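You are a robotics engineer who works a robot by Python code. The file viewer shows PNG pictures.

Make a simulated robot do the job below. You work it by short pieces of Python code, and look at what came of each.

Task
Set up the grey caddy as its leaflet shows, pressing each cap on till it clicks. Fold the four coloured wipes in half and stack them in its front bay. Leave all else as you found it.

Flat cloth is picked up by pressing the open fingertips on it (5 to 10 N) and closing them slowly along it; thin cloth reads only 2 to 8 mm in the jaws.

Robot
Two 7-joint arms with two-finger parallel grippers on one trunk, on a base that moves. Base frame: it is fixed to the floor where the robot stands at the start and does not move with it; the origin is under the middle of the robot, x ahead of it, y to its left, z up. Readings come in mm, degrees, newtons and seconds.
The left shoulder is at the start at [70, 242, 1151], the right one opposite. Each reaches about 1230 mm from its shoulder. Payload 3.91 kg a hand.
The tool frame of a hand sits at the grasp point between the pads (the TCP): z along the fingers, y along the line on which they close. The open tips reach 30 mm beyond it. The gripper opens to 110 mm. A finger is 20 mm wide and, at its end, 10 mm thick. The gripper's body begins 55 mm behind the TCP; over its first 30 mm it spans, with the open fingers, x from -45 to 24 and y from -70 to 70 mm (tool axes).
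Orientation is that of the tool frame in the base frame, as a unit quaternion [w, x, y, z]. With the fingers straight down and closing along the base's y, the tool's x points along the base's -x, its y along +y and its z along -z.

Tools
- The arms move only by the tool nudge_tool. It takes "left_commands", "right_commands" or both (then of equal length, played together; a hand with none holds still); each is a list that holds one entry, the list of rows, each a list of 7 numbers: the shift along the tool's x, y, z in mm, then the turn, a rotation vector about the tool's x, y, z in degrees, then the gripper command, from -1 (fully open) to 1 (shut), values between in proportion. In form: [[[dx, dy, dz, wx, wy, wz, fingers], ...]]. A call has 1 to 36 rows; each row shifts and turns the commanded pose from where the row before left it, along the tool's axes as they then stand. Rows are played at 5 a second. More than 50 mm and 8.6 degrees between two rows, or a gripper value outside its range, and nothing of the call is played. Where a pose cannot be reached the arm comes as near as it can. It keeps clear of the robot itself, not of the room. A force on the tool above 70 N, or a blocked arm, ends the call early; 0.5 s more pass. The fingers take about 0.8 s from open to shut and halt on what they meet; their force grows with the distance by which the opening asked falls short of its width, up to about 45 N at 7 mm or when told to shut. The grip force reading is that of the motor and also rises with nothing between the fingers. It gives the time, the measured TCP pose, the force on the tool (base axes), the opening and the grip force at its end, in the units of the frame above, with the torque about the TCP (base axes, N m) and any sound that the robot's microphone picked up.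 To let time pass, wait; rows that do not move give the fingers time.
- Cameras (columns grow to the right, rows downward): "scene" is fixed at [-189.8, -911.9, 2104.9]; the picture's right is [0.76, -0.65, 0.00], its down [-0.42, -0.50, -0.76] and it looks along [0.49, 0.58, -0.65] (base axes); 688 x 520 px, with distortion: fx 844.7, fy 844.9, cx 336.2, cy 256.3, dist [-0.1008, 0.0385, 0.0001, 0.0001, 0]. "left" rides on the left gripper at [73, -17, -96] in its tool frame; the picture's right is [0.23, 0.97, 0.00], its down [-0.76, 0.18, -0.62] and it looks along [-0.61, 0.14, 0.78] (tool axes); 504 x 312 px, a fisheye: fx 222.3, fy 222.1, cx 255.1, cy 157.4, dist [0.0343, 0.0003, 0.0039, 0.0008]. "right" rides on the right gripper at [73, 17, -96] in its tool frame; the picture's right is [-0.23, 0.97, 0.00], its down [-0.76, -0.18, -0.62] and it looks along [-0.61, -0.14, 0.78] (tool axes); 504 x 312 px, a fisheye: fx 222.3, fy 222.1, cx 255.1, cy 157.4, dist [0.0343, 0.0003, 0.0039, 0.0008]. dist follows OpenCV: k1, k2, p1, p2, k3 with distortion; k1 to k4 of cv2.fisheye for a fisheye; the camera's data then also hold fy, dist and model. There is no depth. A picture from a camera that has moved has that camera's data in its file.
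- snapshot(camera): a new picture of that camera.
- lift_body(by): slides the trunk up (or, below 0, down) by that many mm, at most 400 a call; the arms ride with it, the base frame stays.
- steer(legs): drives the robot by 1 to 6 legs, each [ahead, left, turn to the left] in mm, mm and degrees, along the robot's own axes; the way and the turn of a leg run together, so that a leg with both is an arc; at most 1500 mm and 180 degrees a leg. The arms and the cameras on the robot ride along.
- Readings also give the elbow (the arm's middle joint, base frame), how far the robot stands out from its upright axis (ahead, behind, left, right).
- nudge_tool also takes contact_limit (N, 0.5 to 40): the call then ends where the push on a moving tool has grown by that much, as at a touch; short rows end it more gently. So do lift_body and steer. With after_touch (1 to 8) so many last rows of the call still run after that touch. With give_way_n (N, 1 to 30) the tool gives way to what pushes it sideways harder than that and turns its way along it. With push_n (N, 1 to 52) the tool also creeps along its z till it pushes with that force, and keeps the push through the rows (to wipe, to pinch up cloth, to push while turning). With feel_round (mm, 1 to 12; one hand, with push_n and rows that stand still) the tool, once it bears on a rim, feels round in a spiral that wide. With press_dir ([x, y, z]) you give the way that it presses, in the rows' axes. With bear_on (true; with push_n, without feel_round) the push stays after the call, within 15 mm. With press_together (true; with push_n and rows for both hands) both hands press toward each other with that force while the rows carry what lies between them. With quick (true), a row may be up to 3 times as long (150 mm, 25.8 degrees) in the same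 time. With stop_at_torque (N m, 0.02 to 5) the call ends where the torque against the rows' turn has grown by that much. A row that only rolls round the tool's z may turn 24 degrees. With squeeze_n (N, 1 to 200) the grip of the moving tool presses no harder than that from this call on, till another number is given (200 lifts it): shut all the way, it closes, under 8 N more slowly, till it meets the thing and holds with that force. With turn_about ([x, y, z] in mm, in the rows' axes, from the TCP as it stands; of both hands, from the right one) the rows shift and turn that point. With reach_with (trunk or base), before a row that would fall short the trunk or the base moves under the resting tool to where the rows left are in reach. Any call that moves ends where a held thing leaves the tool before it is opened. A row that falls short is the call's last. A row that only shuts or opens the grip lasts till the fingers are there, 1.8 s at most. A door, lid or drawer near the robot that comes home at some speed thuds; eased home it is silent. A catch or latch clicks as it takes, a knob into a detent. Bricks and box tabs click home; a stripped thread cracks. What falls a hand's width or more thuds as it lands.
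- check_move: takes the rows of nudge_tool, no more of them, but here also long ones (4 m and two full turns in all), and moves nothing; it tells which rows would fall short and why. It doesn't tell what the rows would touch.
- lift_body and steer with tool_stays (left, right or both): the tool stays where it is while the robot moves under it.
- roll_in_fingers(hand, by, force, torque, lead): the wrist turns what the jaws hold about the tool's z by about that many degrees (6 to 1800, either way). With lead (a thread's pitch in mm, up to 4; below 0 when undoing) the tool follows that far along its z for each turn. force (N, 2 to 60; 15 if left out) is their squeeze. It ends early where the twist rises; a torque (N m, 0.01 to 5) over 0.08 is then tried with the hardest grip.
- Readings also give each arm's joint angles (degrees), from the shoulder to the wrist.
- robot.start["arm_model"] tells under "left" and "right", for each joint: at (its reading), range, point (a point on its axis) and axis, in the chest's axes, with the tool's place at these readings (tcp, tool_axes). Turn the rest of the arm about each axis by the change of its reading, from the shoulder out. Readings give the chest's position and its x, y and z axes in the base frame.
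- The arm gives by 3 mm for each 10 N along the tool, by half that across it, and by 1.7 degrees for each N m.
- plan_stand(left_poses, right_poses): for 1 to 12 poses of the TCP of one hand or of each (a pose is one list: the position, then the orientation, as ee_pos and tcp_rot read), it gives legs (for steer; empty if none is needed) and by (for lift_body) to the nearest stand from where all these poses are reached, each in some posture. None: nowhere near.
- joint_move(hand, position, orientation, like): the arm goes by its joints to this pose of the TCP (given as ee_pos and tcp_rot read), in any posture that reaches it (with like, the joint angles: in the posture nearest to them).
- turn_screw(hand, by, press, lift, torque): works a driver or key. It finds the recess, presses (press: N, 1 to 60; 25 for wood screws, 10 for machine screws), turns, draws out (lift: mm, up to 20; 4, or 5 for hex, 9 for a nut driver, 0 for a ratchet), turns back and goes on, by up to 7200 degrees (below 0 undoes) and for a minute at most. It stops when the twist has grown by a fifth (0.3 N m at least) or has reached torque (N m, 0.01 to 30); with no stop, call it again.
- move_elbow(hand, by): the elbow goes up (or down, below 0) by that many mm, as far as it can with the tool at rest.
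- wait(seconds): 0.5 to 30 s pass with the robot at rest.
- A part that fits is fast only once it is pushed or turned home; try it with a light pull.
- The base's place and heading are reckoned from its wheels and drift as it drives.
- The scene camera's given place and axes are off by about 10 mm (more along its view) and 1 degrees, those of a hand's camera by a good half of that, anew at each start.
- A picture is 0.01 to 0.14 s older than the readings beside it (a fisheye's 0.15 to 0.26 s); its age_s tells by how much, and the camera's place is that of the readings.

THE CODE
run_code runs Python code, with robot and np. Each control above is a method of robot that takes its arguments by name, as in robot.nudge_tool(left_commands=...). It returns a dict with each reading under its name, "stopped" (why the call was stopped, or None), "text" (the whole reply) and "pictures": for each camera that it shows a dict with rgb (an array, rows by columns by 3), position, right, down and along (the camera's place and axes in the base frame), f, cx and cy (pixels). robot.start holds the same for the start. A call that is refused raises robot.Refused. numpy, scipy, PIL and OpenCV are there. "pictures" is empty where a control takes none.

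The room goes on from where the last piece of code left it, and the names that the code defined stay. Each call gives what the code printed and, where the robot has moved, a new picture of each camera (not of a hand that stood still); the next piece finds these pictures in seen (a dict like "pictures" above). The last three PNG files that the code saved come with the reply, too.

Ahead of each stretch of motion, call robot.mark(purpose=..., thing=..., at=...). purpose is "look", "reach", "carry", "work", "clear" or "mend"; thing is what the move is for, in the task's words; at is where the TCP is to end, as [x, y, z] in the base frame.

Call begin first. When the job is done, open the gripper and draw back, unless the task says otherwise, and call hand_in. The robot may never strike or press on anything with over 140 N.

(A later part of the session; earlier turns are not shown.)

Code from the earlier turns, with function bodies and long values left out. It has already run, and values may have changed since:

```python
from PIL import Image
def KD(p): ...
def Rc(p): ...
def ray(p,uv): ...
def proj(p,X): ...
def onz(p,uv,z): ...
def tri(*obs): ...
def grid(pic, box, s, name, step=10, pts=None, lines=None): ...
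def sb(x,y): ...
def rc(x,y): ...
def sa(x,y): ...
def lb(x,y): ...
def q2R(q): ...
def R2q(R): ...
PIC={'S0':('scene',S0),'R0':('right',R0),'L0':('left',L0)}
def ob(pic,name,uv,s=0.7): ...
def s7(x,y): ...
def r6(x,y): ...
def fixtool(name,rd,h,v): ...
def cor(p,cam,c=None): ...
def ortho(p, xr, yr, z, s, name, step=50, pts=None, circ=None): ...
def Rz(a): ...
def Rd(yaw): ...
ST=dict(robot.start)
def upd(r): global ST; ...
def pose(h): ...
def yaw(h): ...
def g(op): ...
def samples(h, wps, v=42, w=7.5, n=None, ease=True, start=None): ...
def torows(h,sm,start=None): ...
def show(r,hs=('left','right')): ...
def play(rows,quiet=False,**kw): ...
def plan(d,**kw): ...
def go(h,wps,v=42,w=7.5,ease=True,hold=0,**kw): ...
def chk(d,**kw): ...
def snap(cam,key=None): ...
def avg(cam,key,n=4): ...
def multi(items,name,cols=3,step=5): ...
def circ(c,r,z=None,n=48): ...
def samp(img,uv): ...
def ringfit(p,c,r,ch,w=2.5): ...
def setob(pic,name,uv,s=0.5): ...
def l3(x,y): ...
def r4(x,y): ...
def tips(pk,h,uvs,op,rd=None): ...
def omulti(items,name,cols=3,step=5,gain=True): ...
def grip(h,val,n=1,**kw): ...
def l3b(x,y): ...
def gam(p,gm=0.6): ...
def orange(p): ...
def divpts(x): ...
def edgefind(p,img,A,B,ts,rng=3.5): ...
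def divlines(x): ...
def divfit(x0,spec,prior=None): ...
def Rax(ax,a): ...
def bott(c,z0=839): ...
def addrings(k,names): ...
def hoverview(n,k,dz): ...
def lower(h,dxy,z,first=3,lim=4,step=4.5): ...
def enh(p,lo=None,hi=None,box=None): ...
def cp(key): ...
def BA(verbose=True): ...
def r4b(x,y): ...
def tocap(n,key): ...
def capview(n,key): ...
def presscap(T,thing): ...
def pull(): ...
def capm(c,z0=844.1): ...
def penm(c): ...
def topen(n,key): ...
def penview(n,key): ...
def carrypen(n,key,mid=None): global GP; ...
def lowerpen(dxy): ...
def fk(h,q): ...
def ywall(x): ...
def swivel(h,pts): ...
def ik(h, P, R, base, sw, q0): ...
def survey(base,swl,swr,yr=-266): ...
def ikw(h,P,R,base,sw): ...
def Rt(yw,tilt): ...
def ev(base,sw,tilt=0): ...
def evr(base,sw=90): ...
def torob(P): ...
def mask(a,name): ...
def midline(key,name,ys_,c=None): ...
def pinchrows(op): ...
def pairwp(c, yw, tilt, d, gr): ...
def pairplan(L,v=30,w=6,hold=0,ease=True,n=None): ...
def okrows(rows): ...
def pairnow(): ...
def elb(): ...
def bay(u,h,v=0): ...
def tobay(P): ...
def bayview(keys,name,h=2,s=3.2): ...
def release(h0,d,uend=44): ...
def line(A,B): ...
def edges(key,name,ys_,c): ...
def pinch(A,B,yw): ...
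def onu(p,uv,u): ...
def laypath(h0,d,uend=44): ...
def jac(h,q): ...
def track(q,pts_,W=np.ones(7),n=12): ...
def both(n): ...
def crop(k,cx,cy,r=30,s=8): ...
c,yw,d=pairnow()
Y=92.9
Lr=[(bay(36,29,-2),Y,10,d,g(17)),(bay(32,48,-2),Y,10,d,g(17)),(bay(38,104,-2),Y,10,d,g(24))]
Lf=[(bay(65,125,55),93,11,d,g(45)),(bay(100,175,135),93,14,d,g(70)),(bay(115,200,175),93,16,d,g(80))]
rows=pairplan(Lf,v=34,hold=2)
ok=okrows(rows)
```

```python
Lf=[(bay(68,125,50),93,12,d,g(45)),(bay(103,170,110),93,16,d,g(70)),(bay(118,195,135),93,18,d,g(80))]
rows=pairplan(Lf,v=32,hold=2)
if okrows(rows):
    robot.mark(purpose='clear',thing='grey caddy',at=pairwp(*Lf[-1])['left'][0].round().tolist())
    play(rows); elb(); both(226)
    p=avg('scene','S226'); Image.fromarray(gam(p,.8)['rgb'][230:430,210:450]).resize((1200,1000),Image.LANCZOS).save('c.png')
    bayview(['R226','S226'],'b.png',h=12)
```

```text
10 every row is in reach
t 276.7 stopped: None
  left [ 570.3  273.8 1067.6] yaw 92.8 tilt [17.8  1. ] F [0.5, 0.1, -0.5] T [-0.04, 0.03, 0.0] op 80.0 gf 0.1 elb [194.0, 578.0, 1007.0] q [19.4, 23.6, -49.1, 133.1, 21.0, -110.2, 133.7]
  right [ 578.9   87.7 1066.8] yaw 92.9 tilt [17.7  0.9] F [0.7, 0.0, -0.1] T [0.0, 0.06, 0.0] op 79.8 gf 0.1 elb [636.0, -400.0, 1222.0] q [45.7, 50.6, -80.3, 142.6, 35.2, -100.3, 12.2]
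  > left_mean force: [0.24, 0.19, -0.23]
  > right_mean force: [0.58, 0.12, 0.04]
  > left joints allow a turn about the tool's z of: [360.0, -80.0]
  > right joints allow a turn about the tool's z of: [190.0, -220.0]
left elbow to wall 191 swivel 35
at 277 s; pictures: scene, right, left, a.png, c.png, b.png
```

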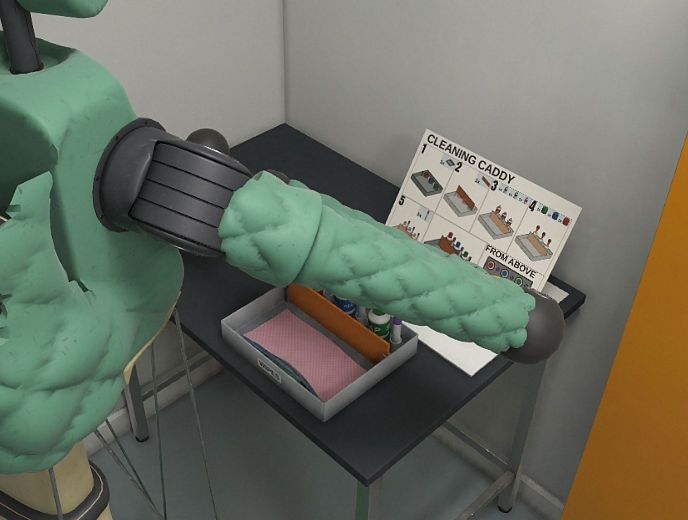

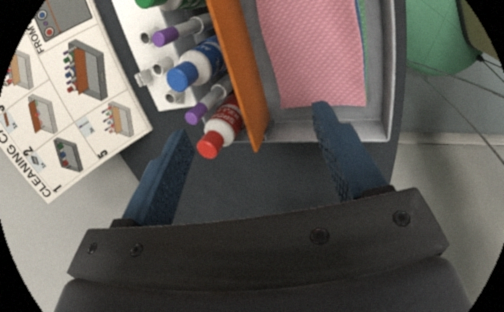

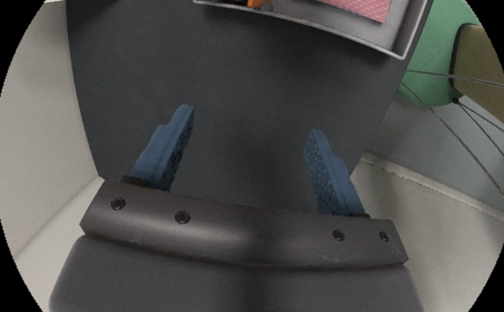

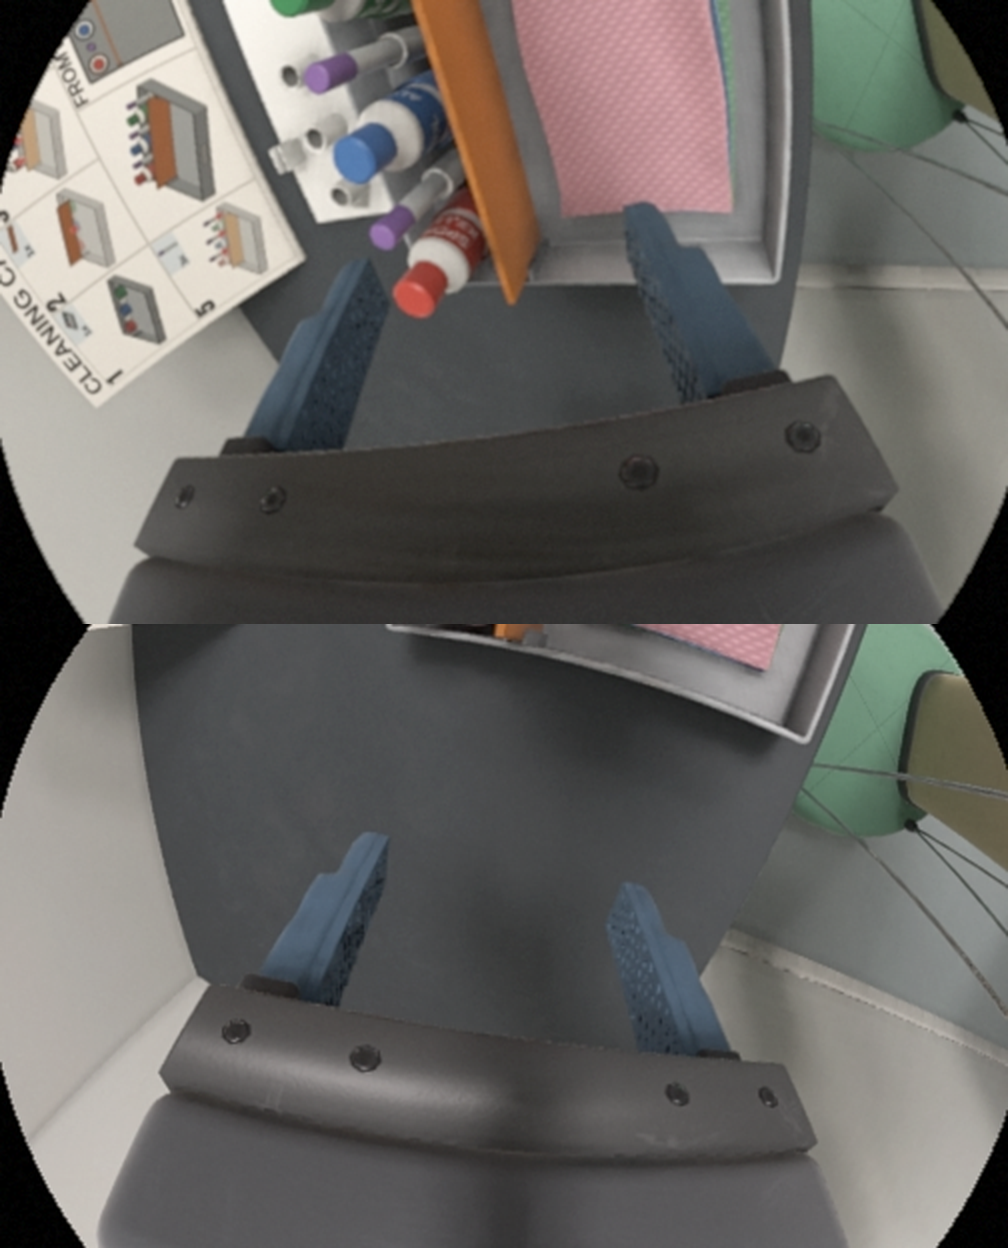

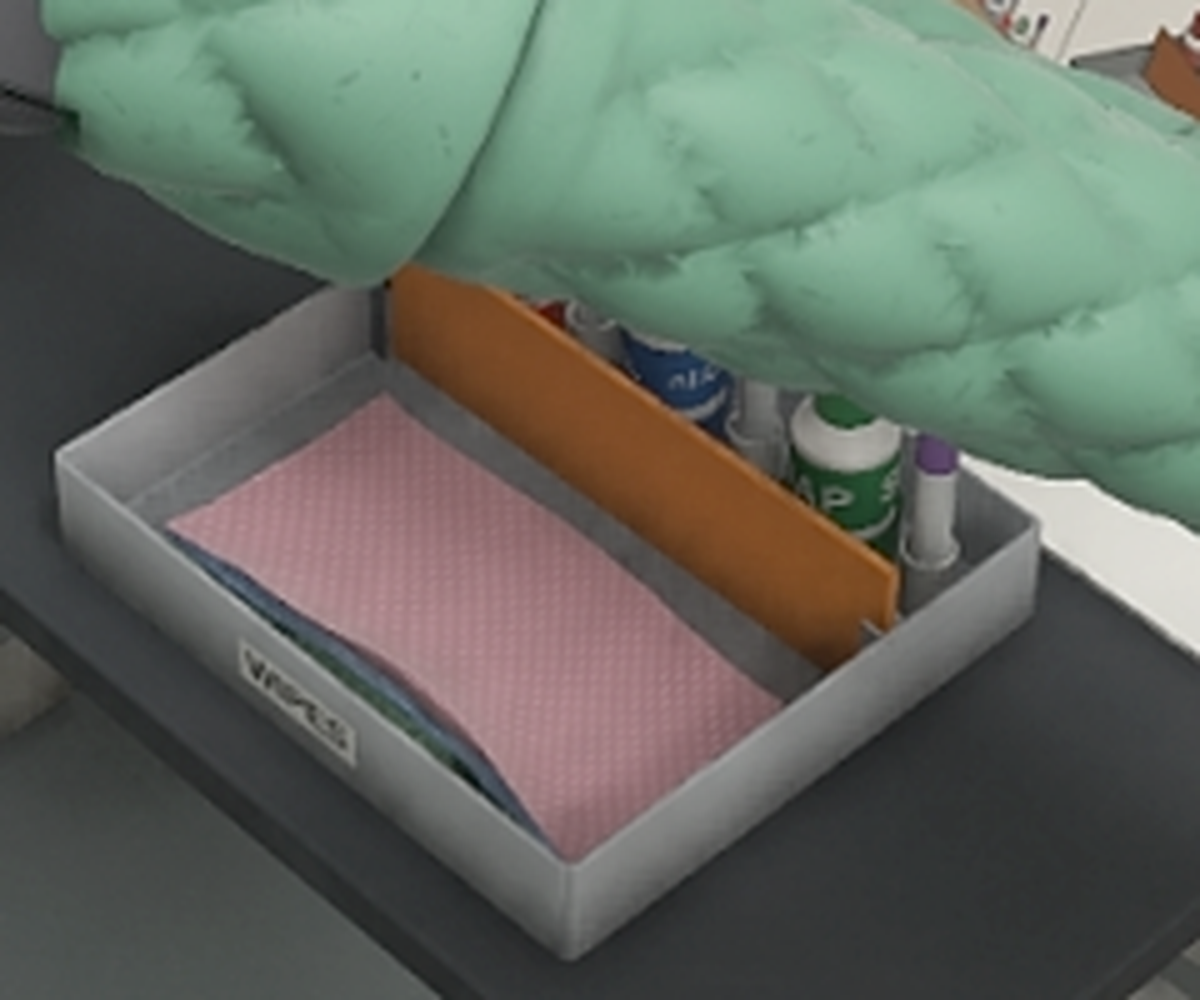

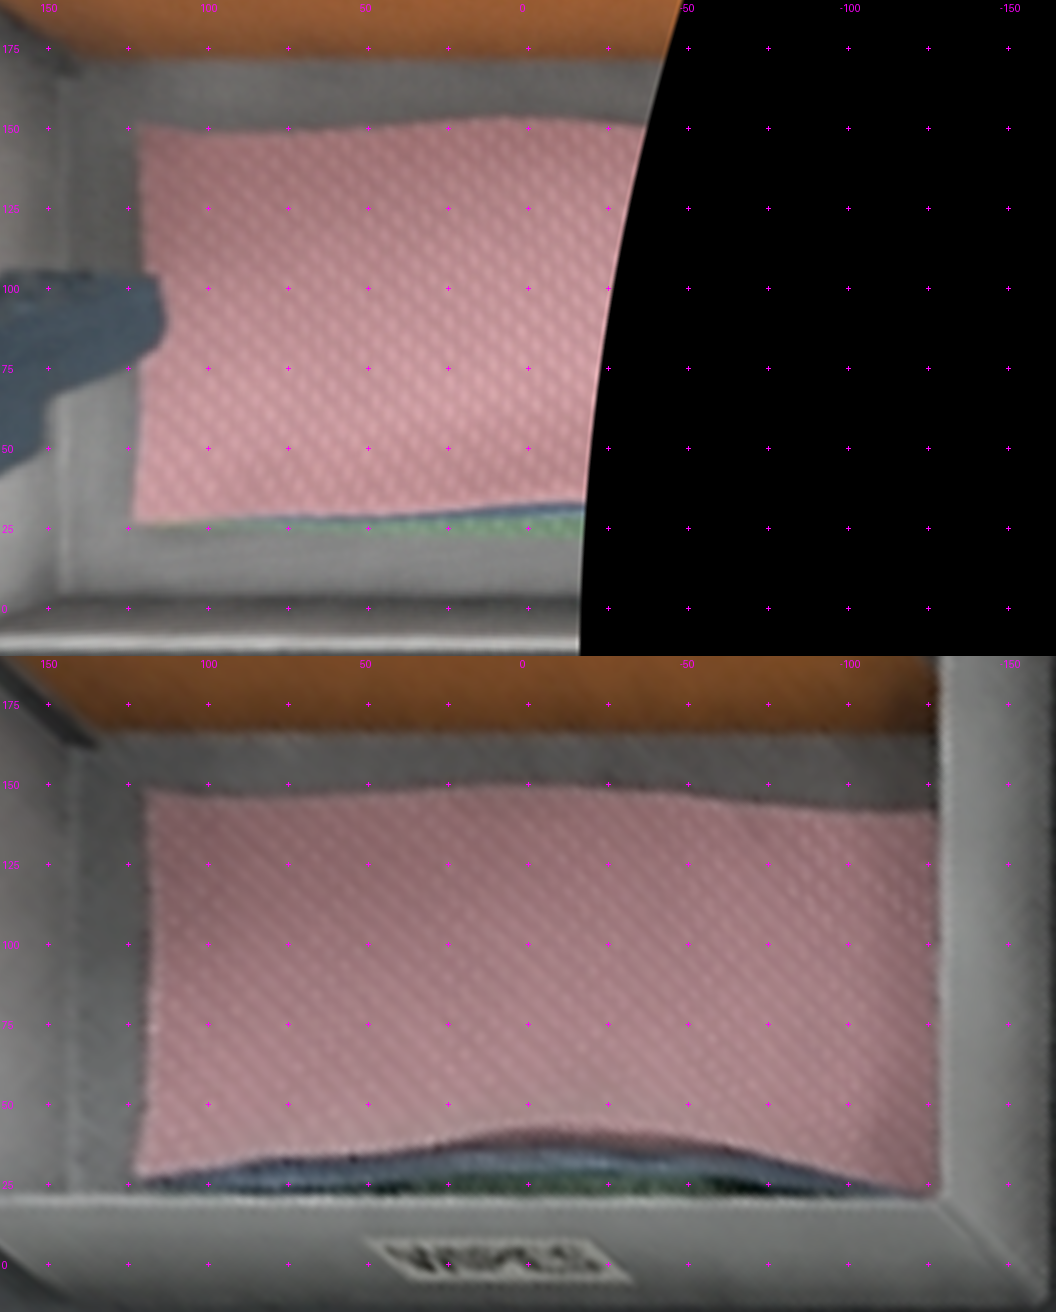

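```python
s0=robot.start['pictures']['scene']['rgb']
def cr(a): return Image.fromarray(a[110:500,160:610]).resize((900,780),Image.LANCZOS)
o=Image.new('RGB',(1800,780)); o.paste(cr(s0),(0,0)); o.paste(cr(PIC['S220'][1]['rgb']),(900,0)); o.save('a.png')
dd=np.abs(PIC['S226'][1]['rgb'].astype(int)-PIC['S220'][1]['rgb'].astype(int)).max(2)
Image.fromarray(np.clip(dd*4,0,255).astype(np.uint8)).resize((1032,780)).save('b.png')
Image.fromarray(gam(PIC['S220'][1],.85)['rgb'][120:380,270:590]).resize((1280,1040),Image.LANCZOS).save('c.png')
```

```text
at 277 s; pictures: a.png, b.png, c.png
```

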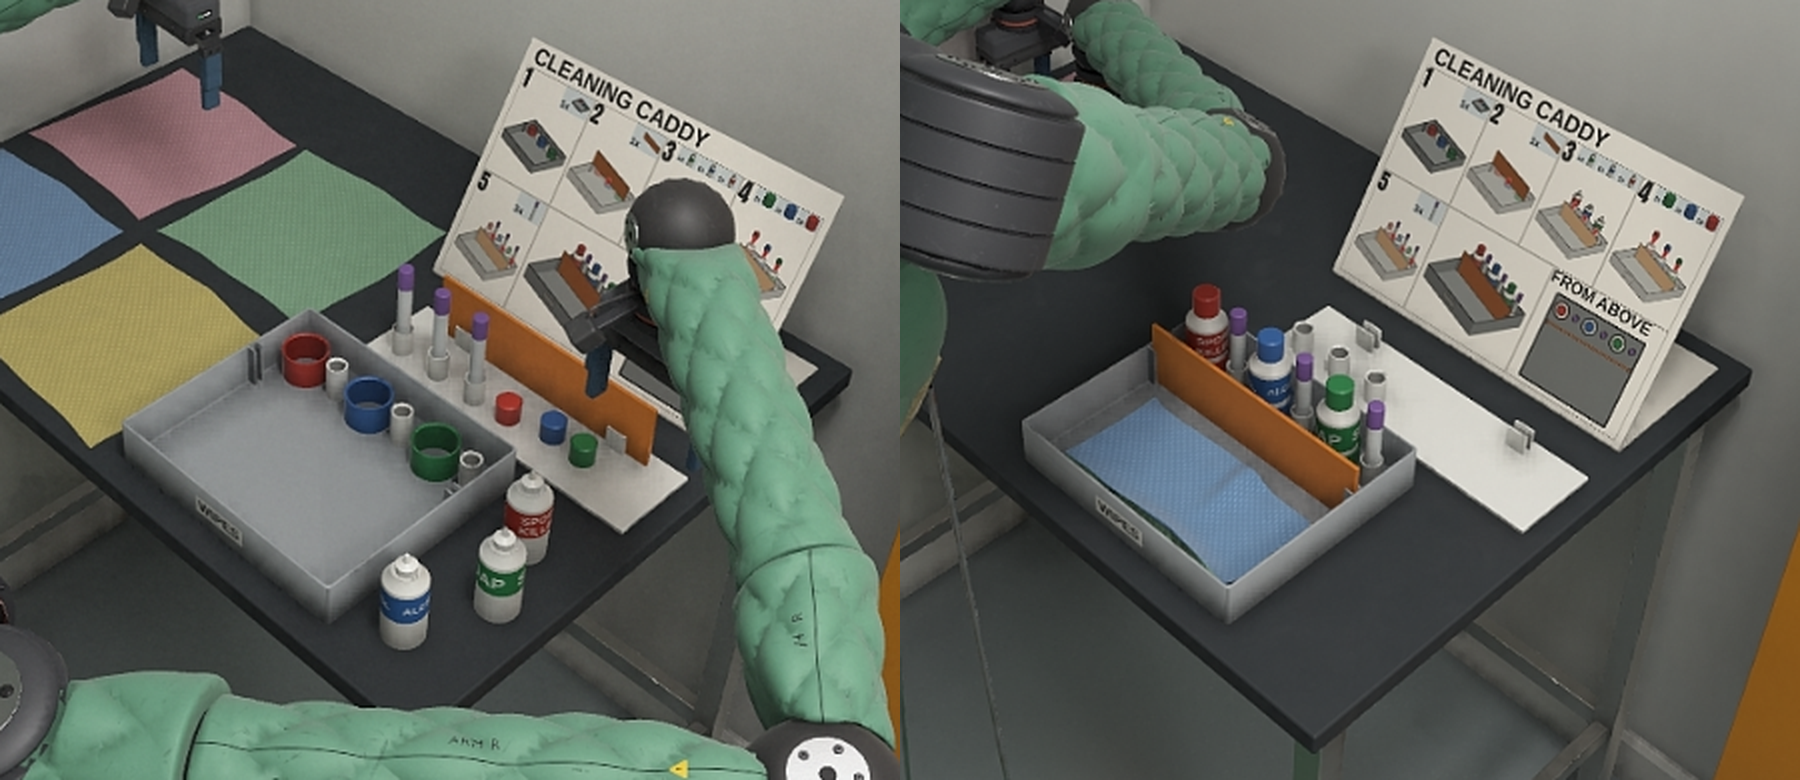

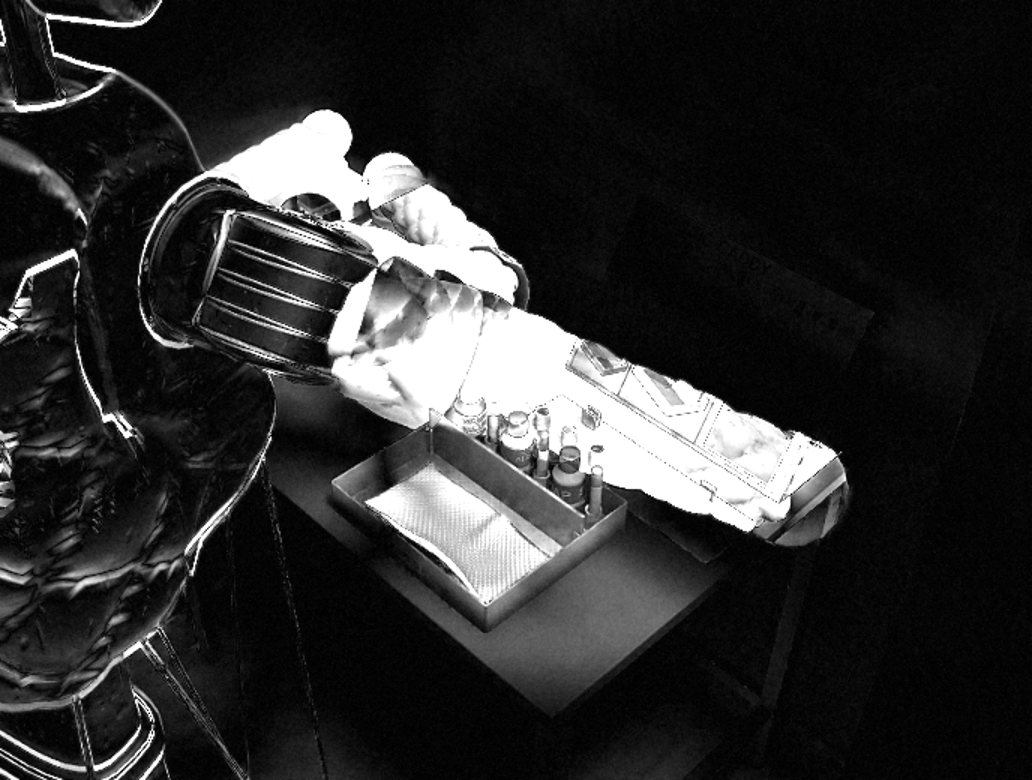

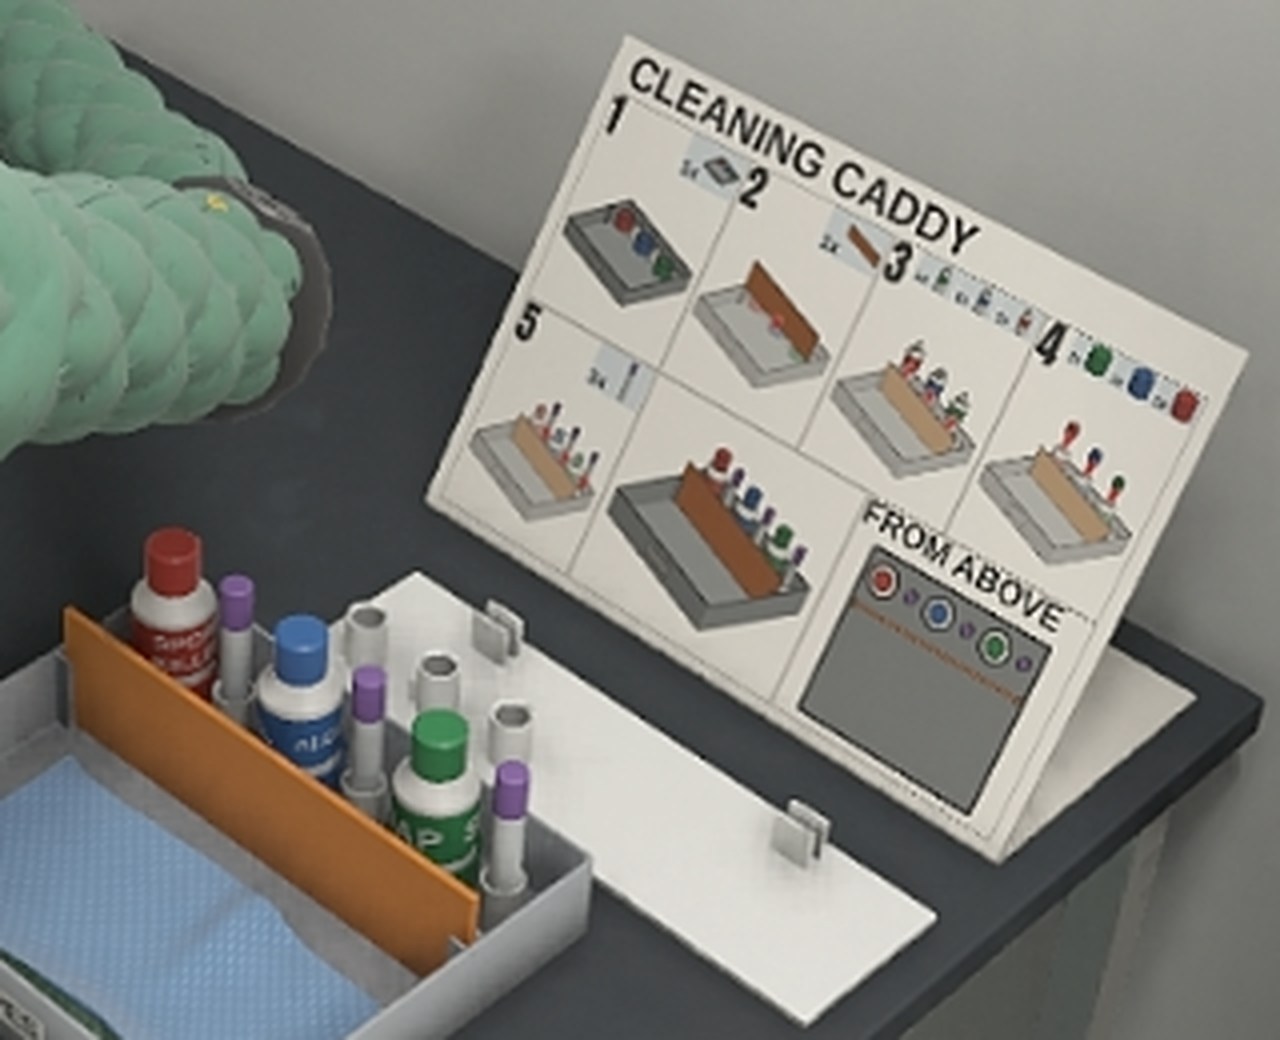

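Request:
hand_in()

```text
Handed in.
```

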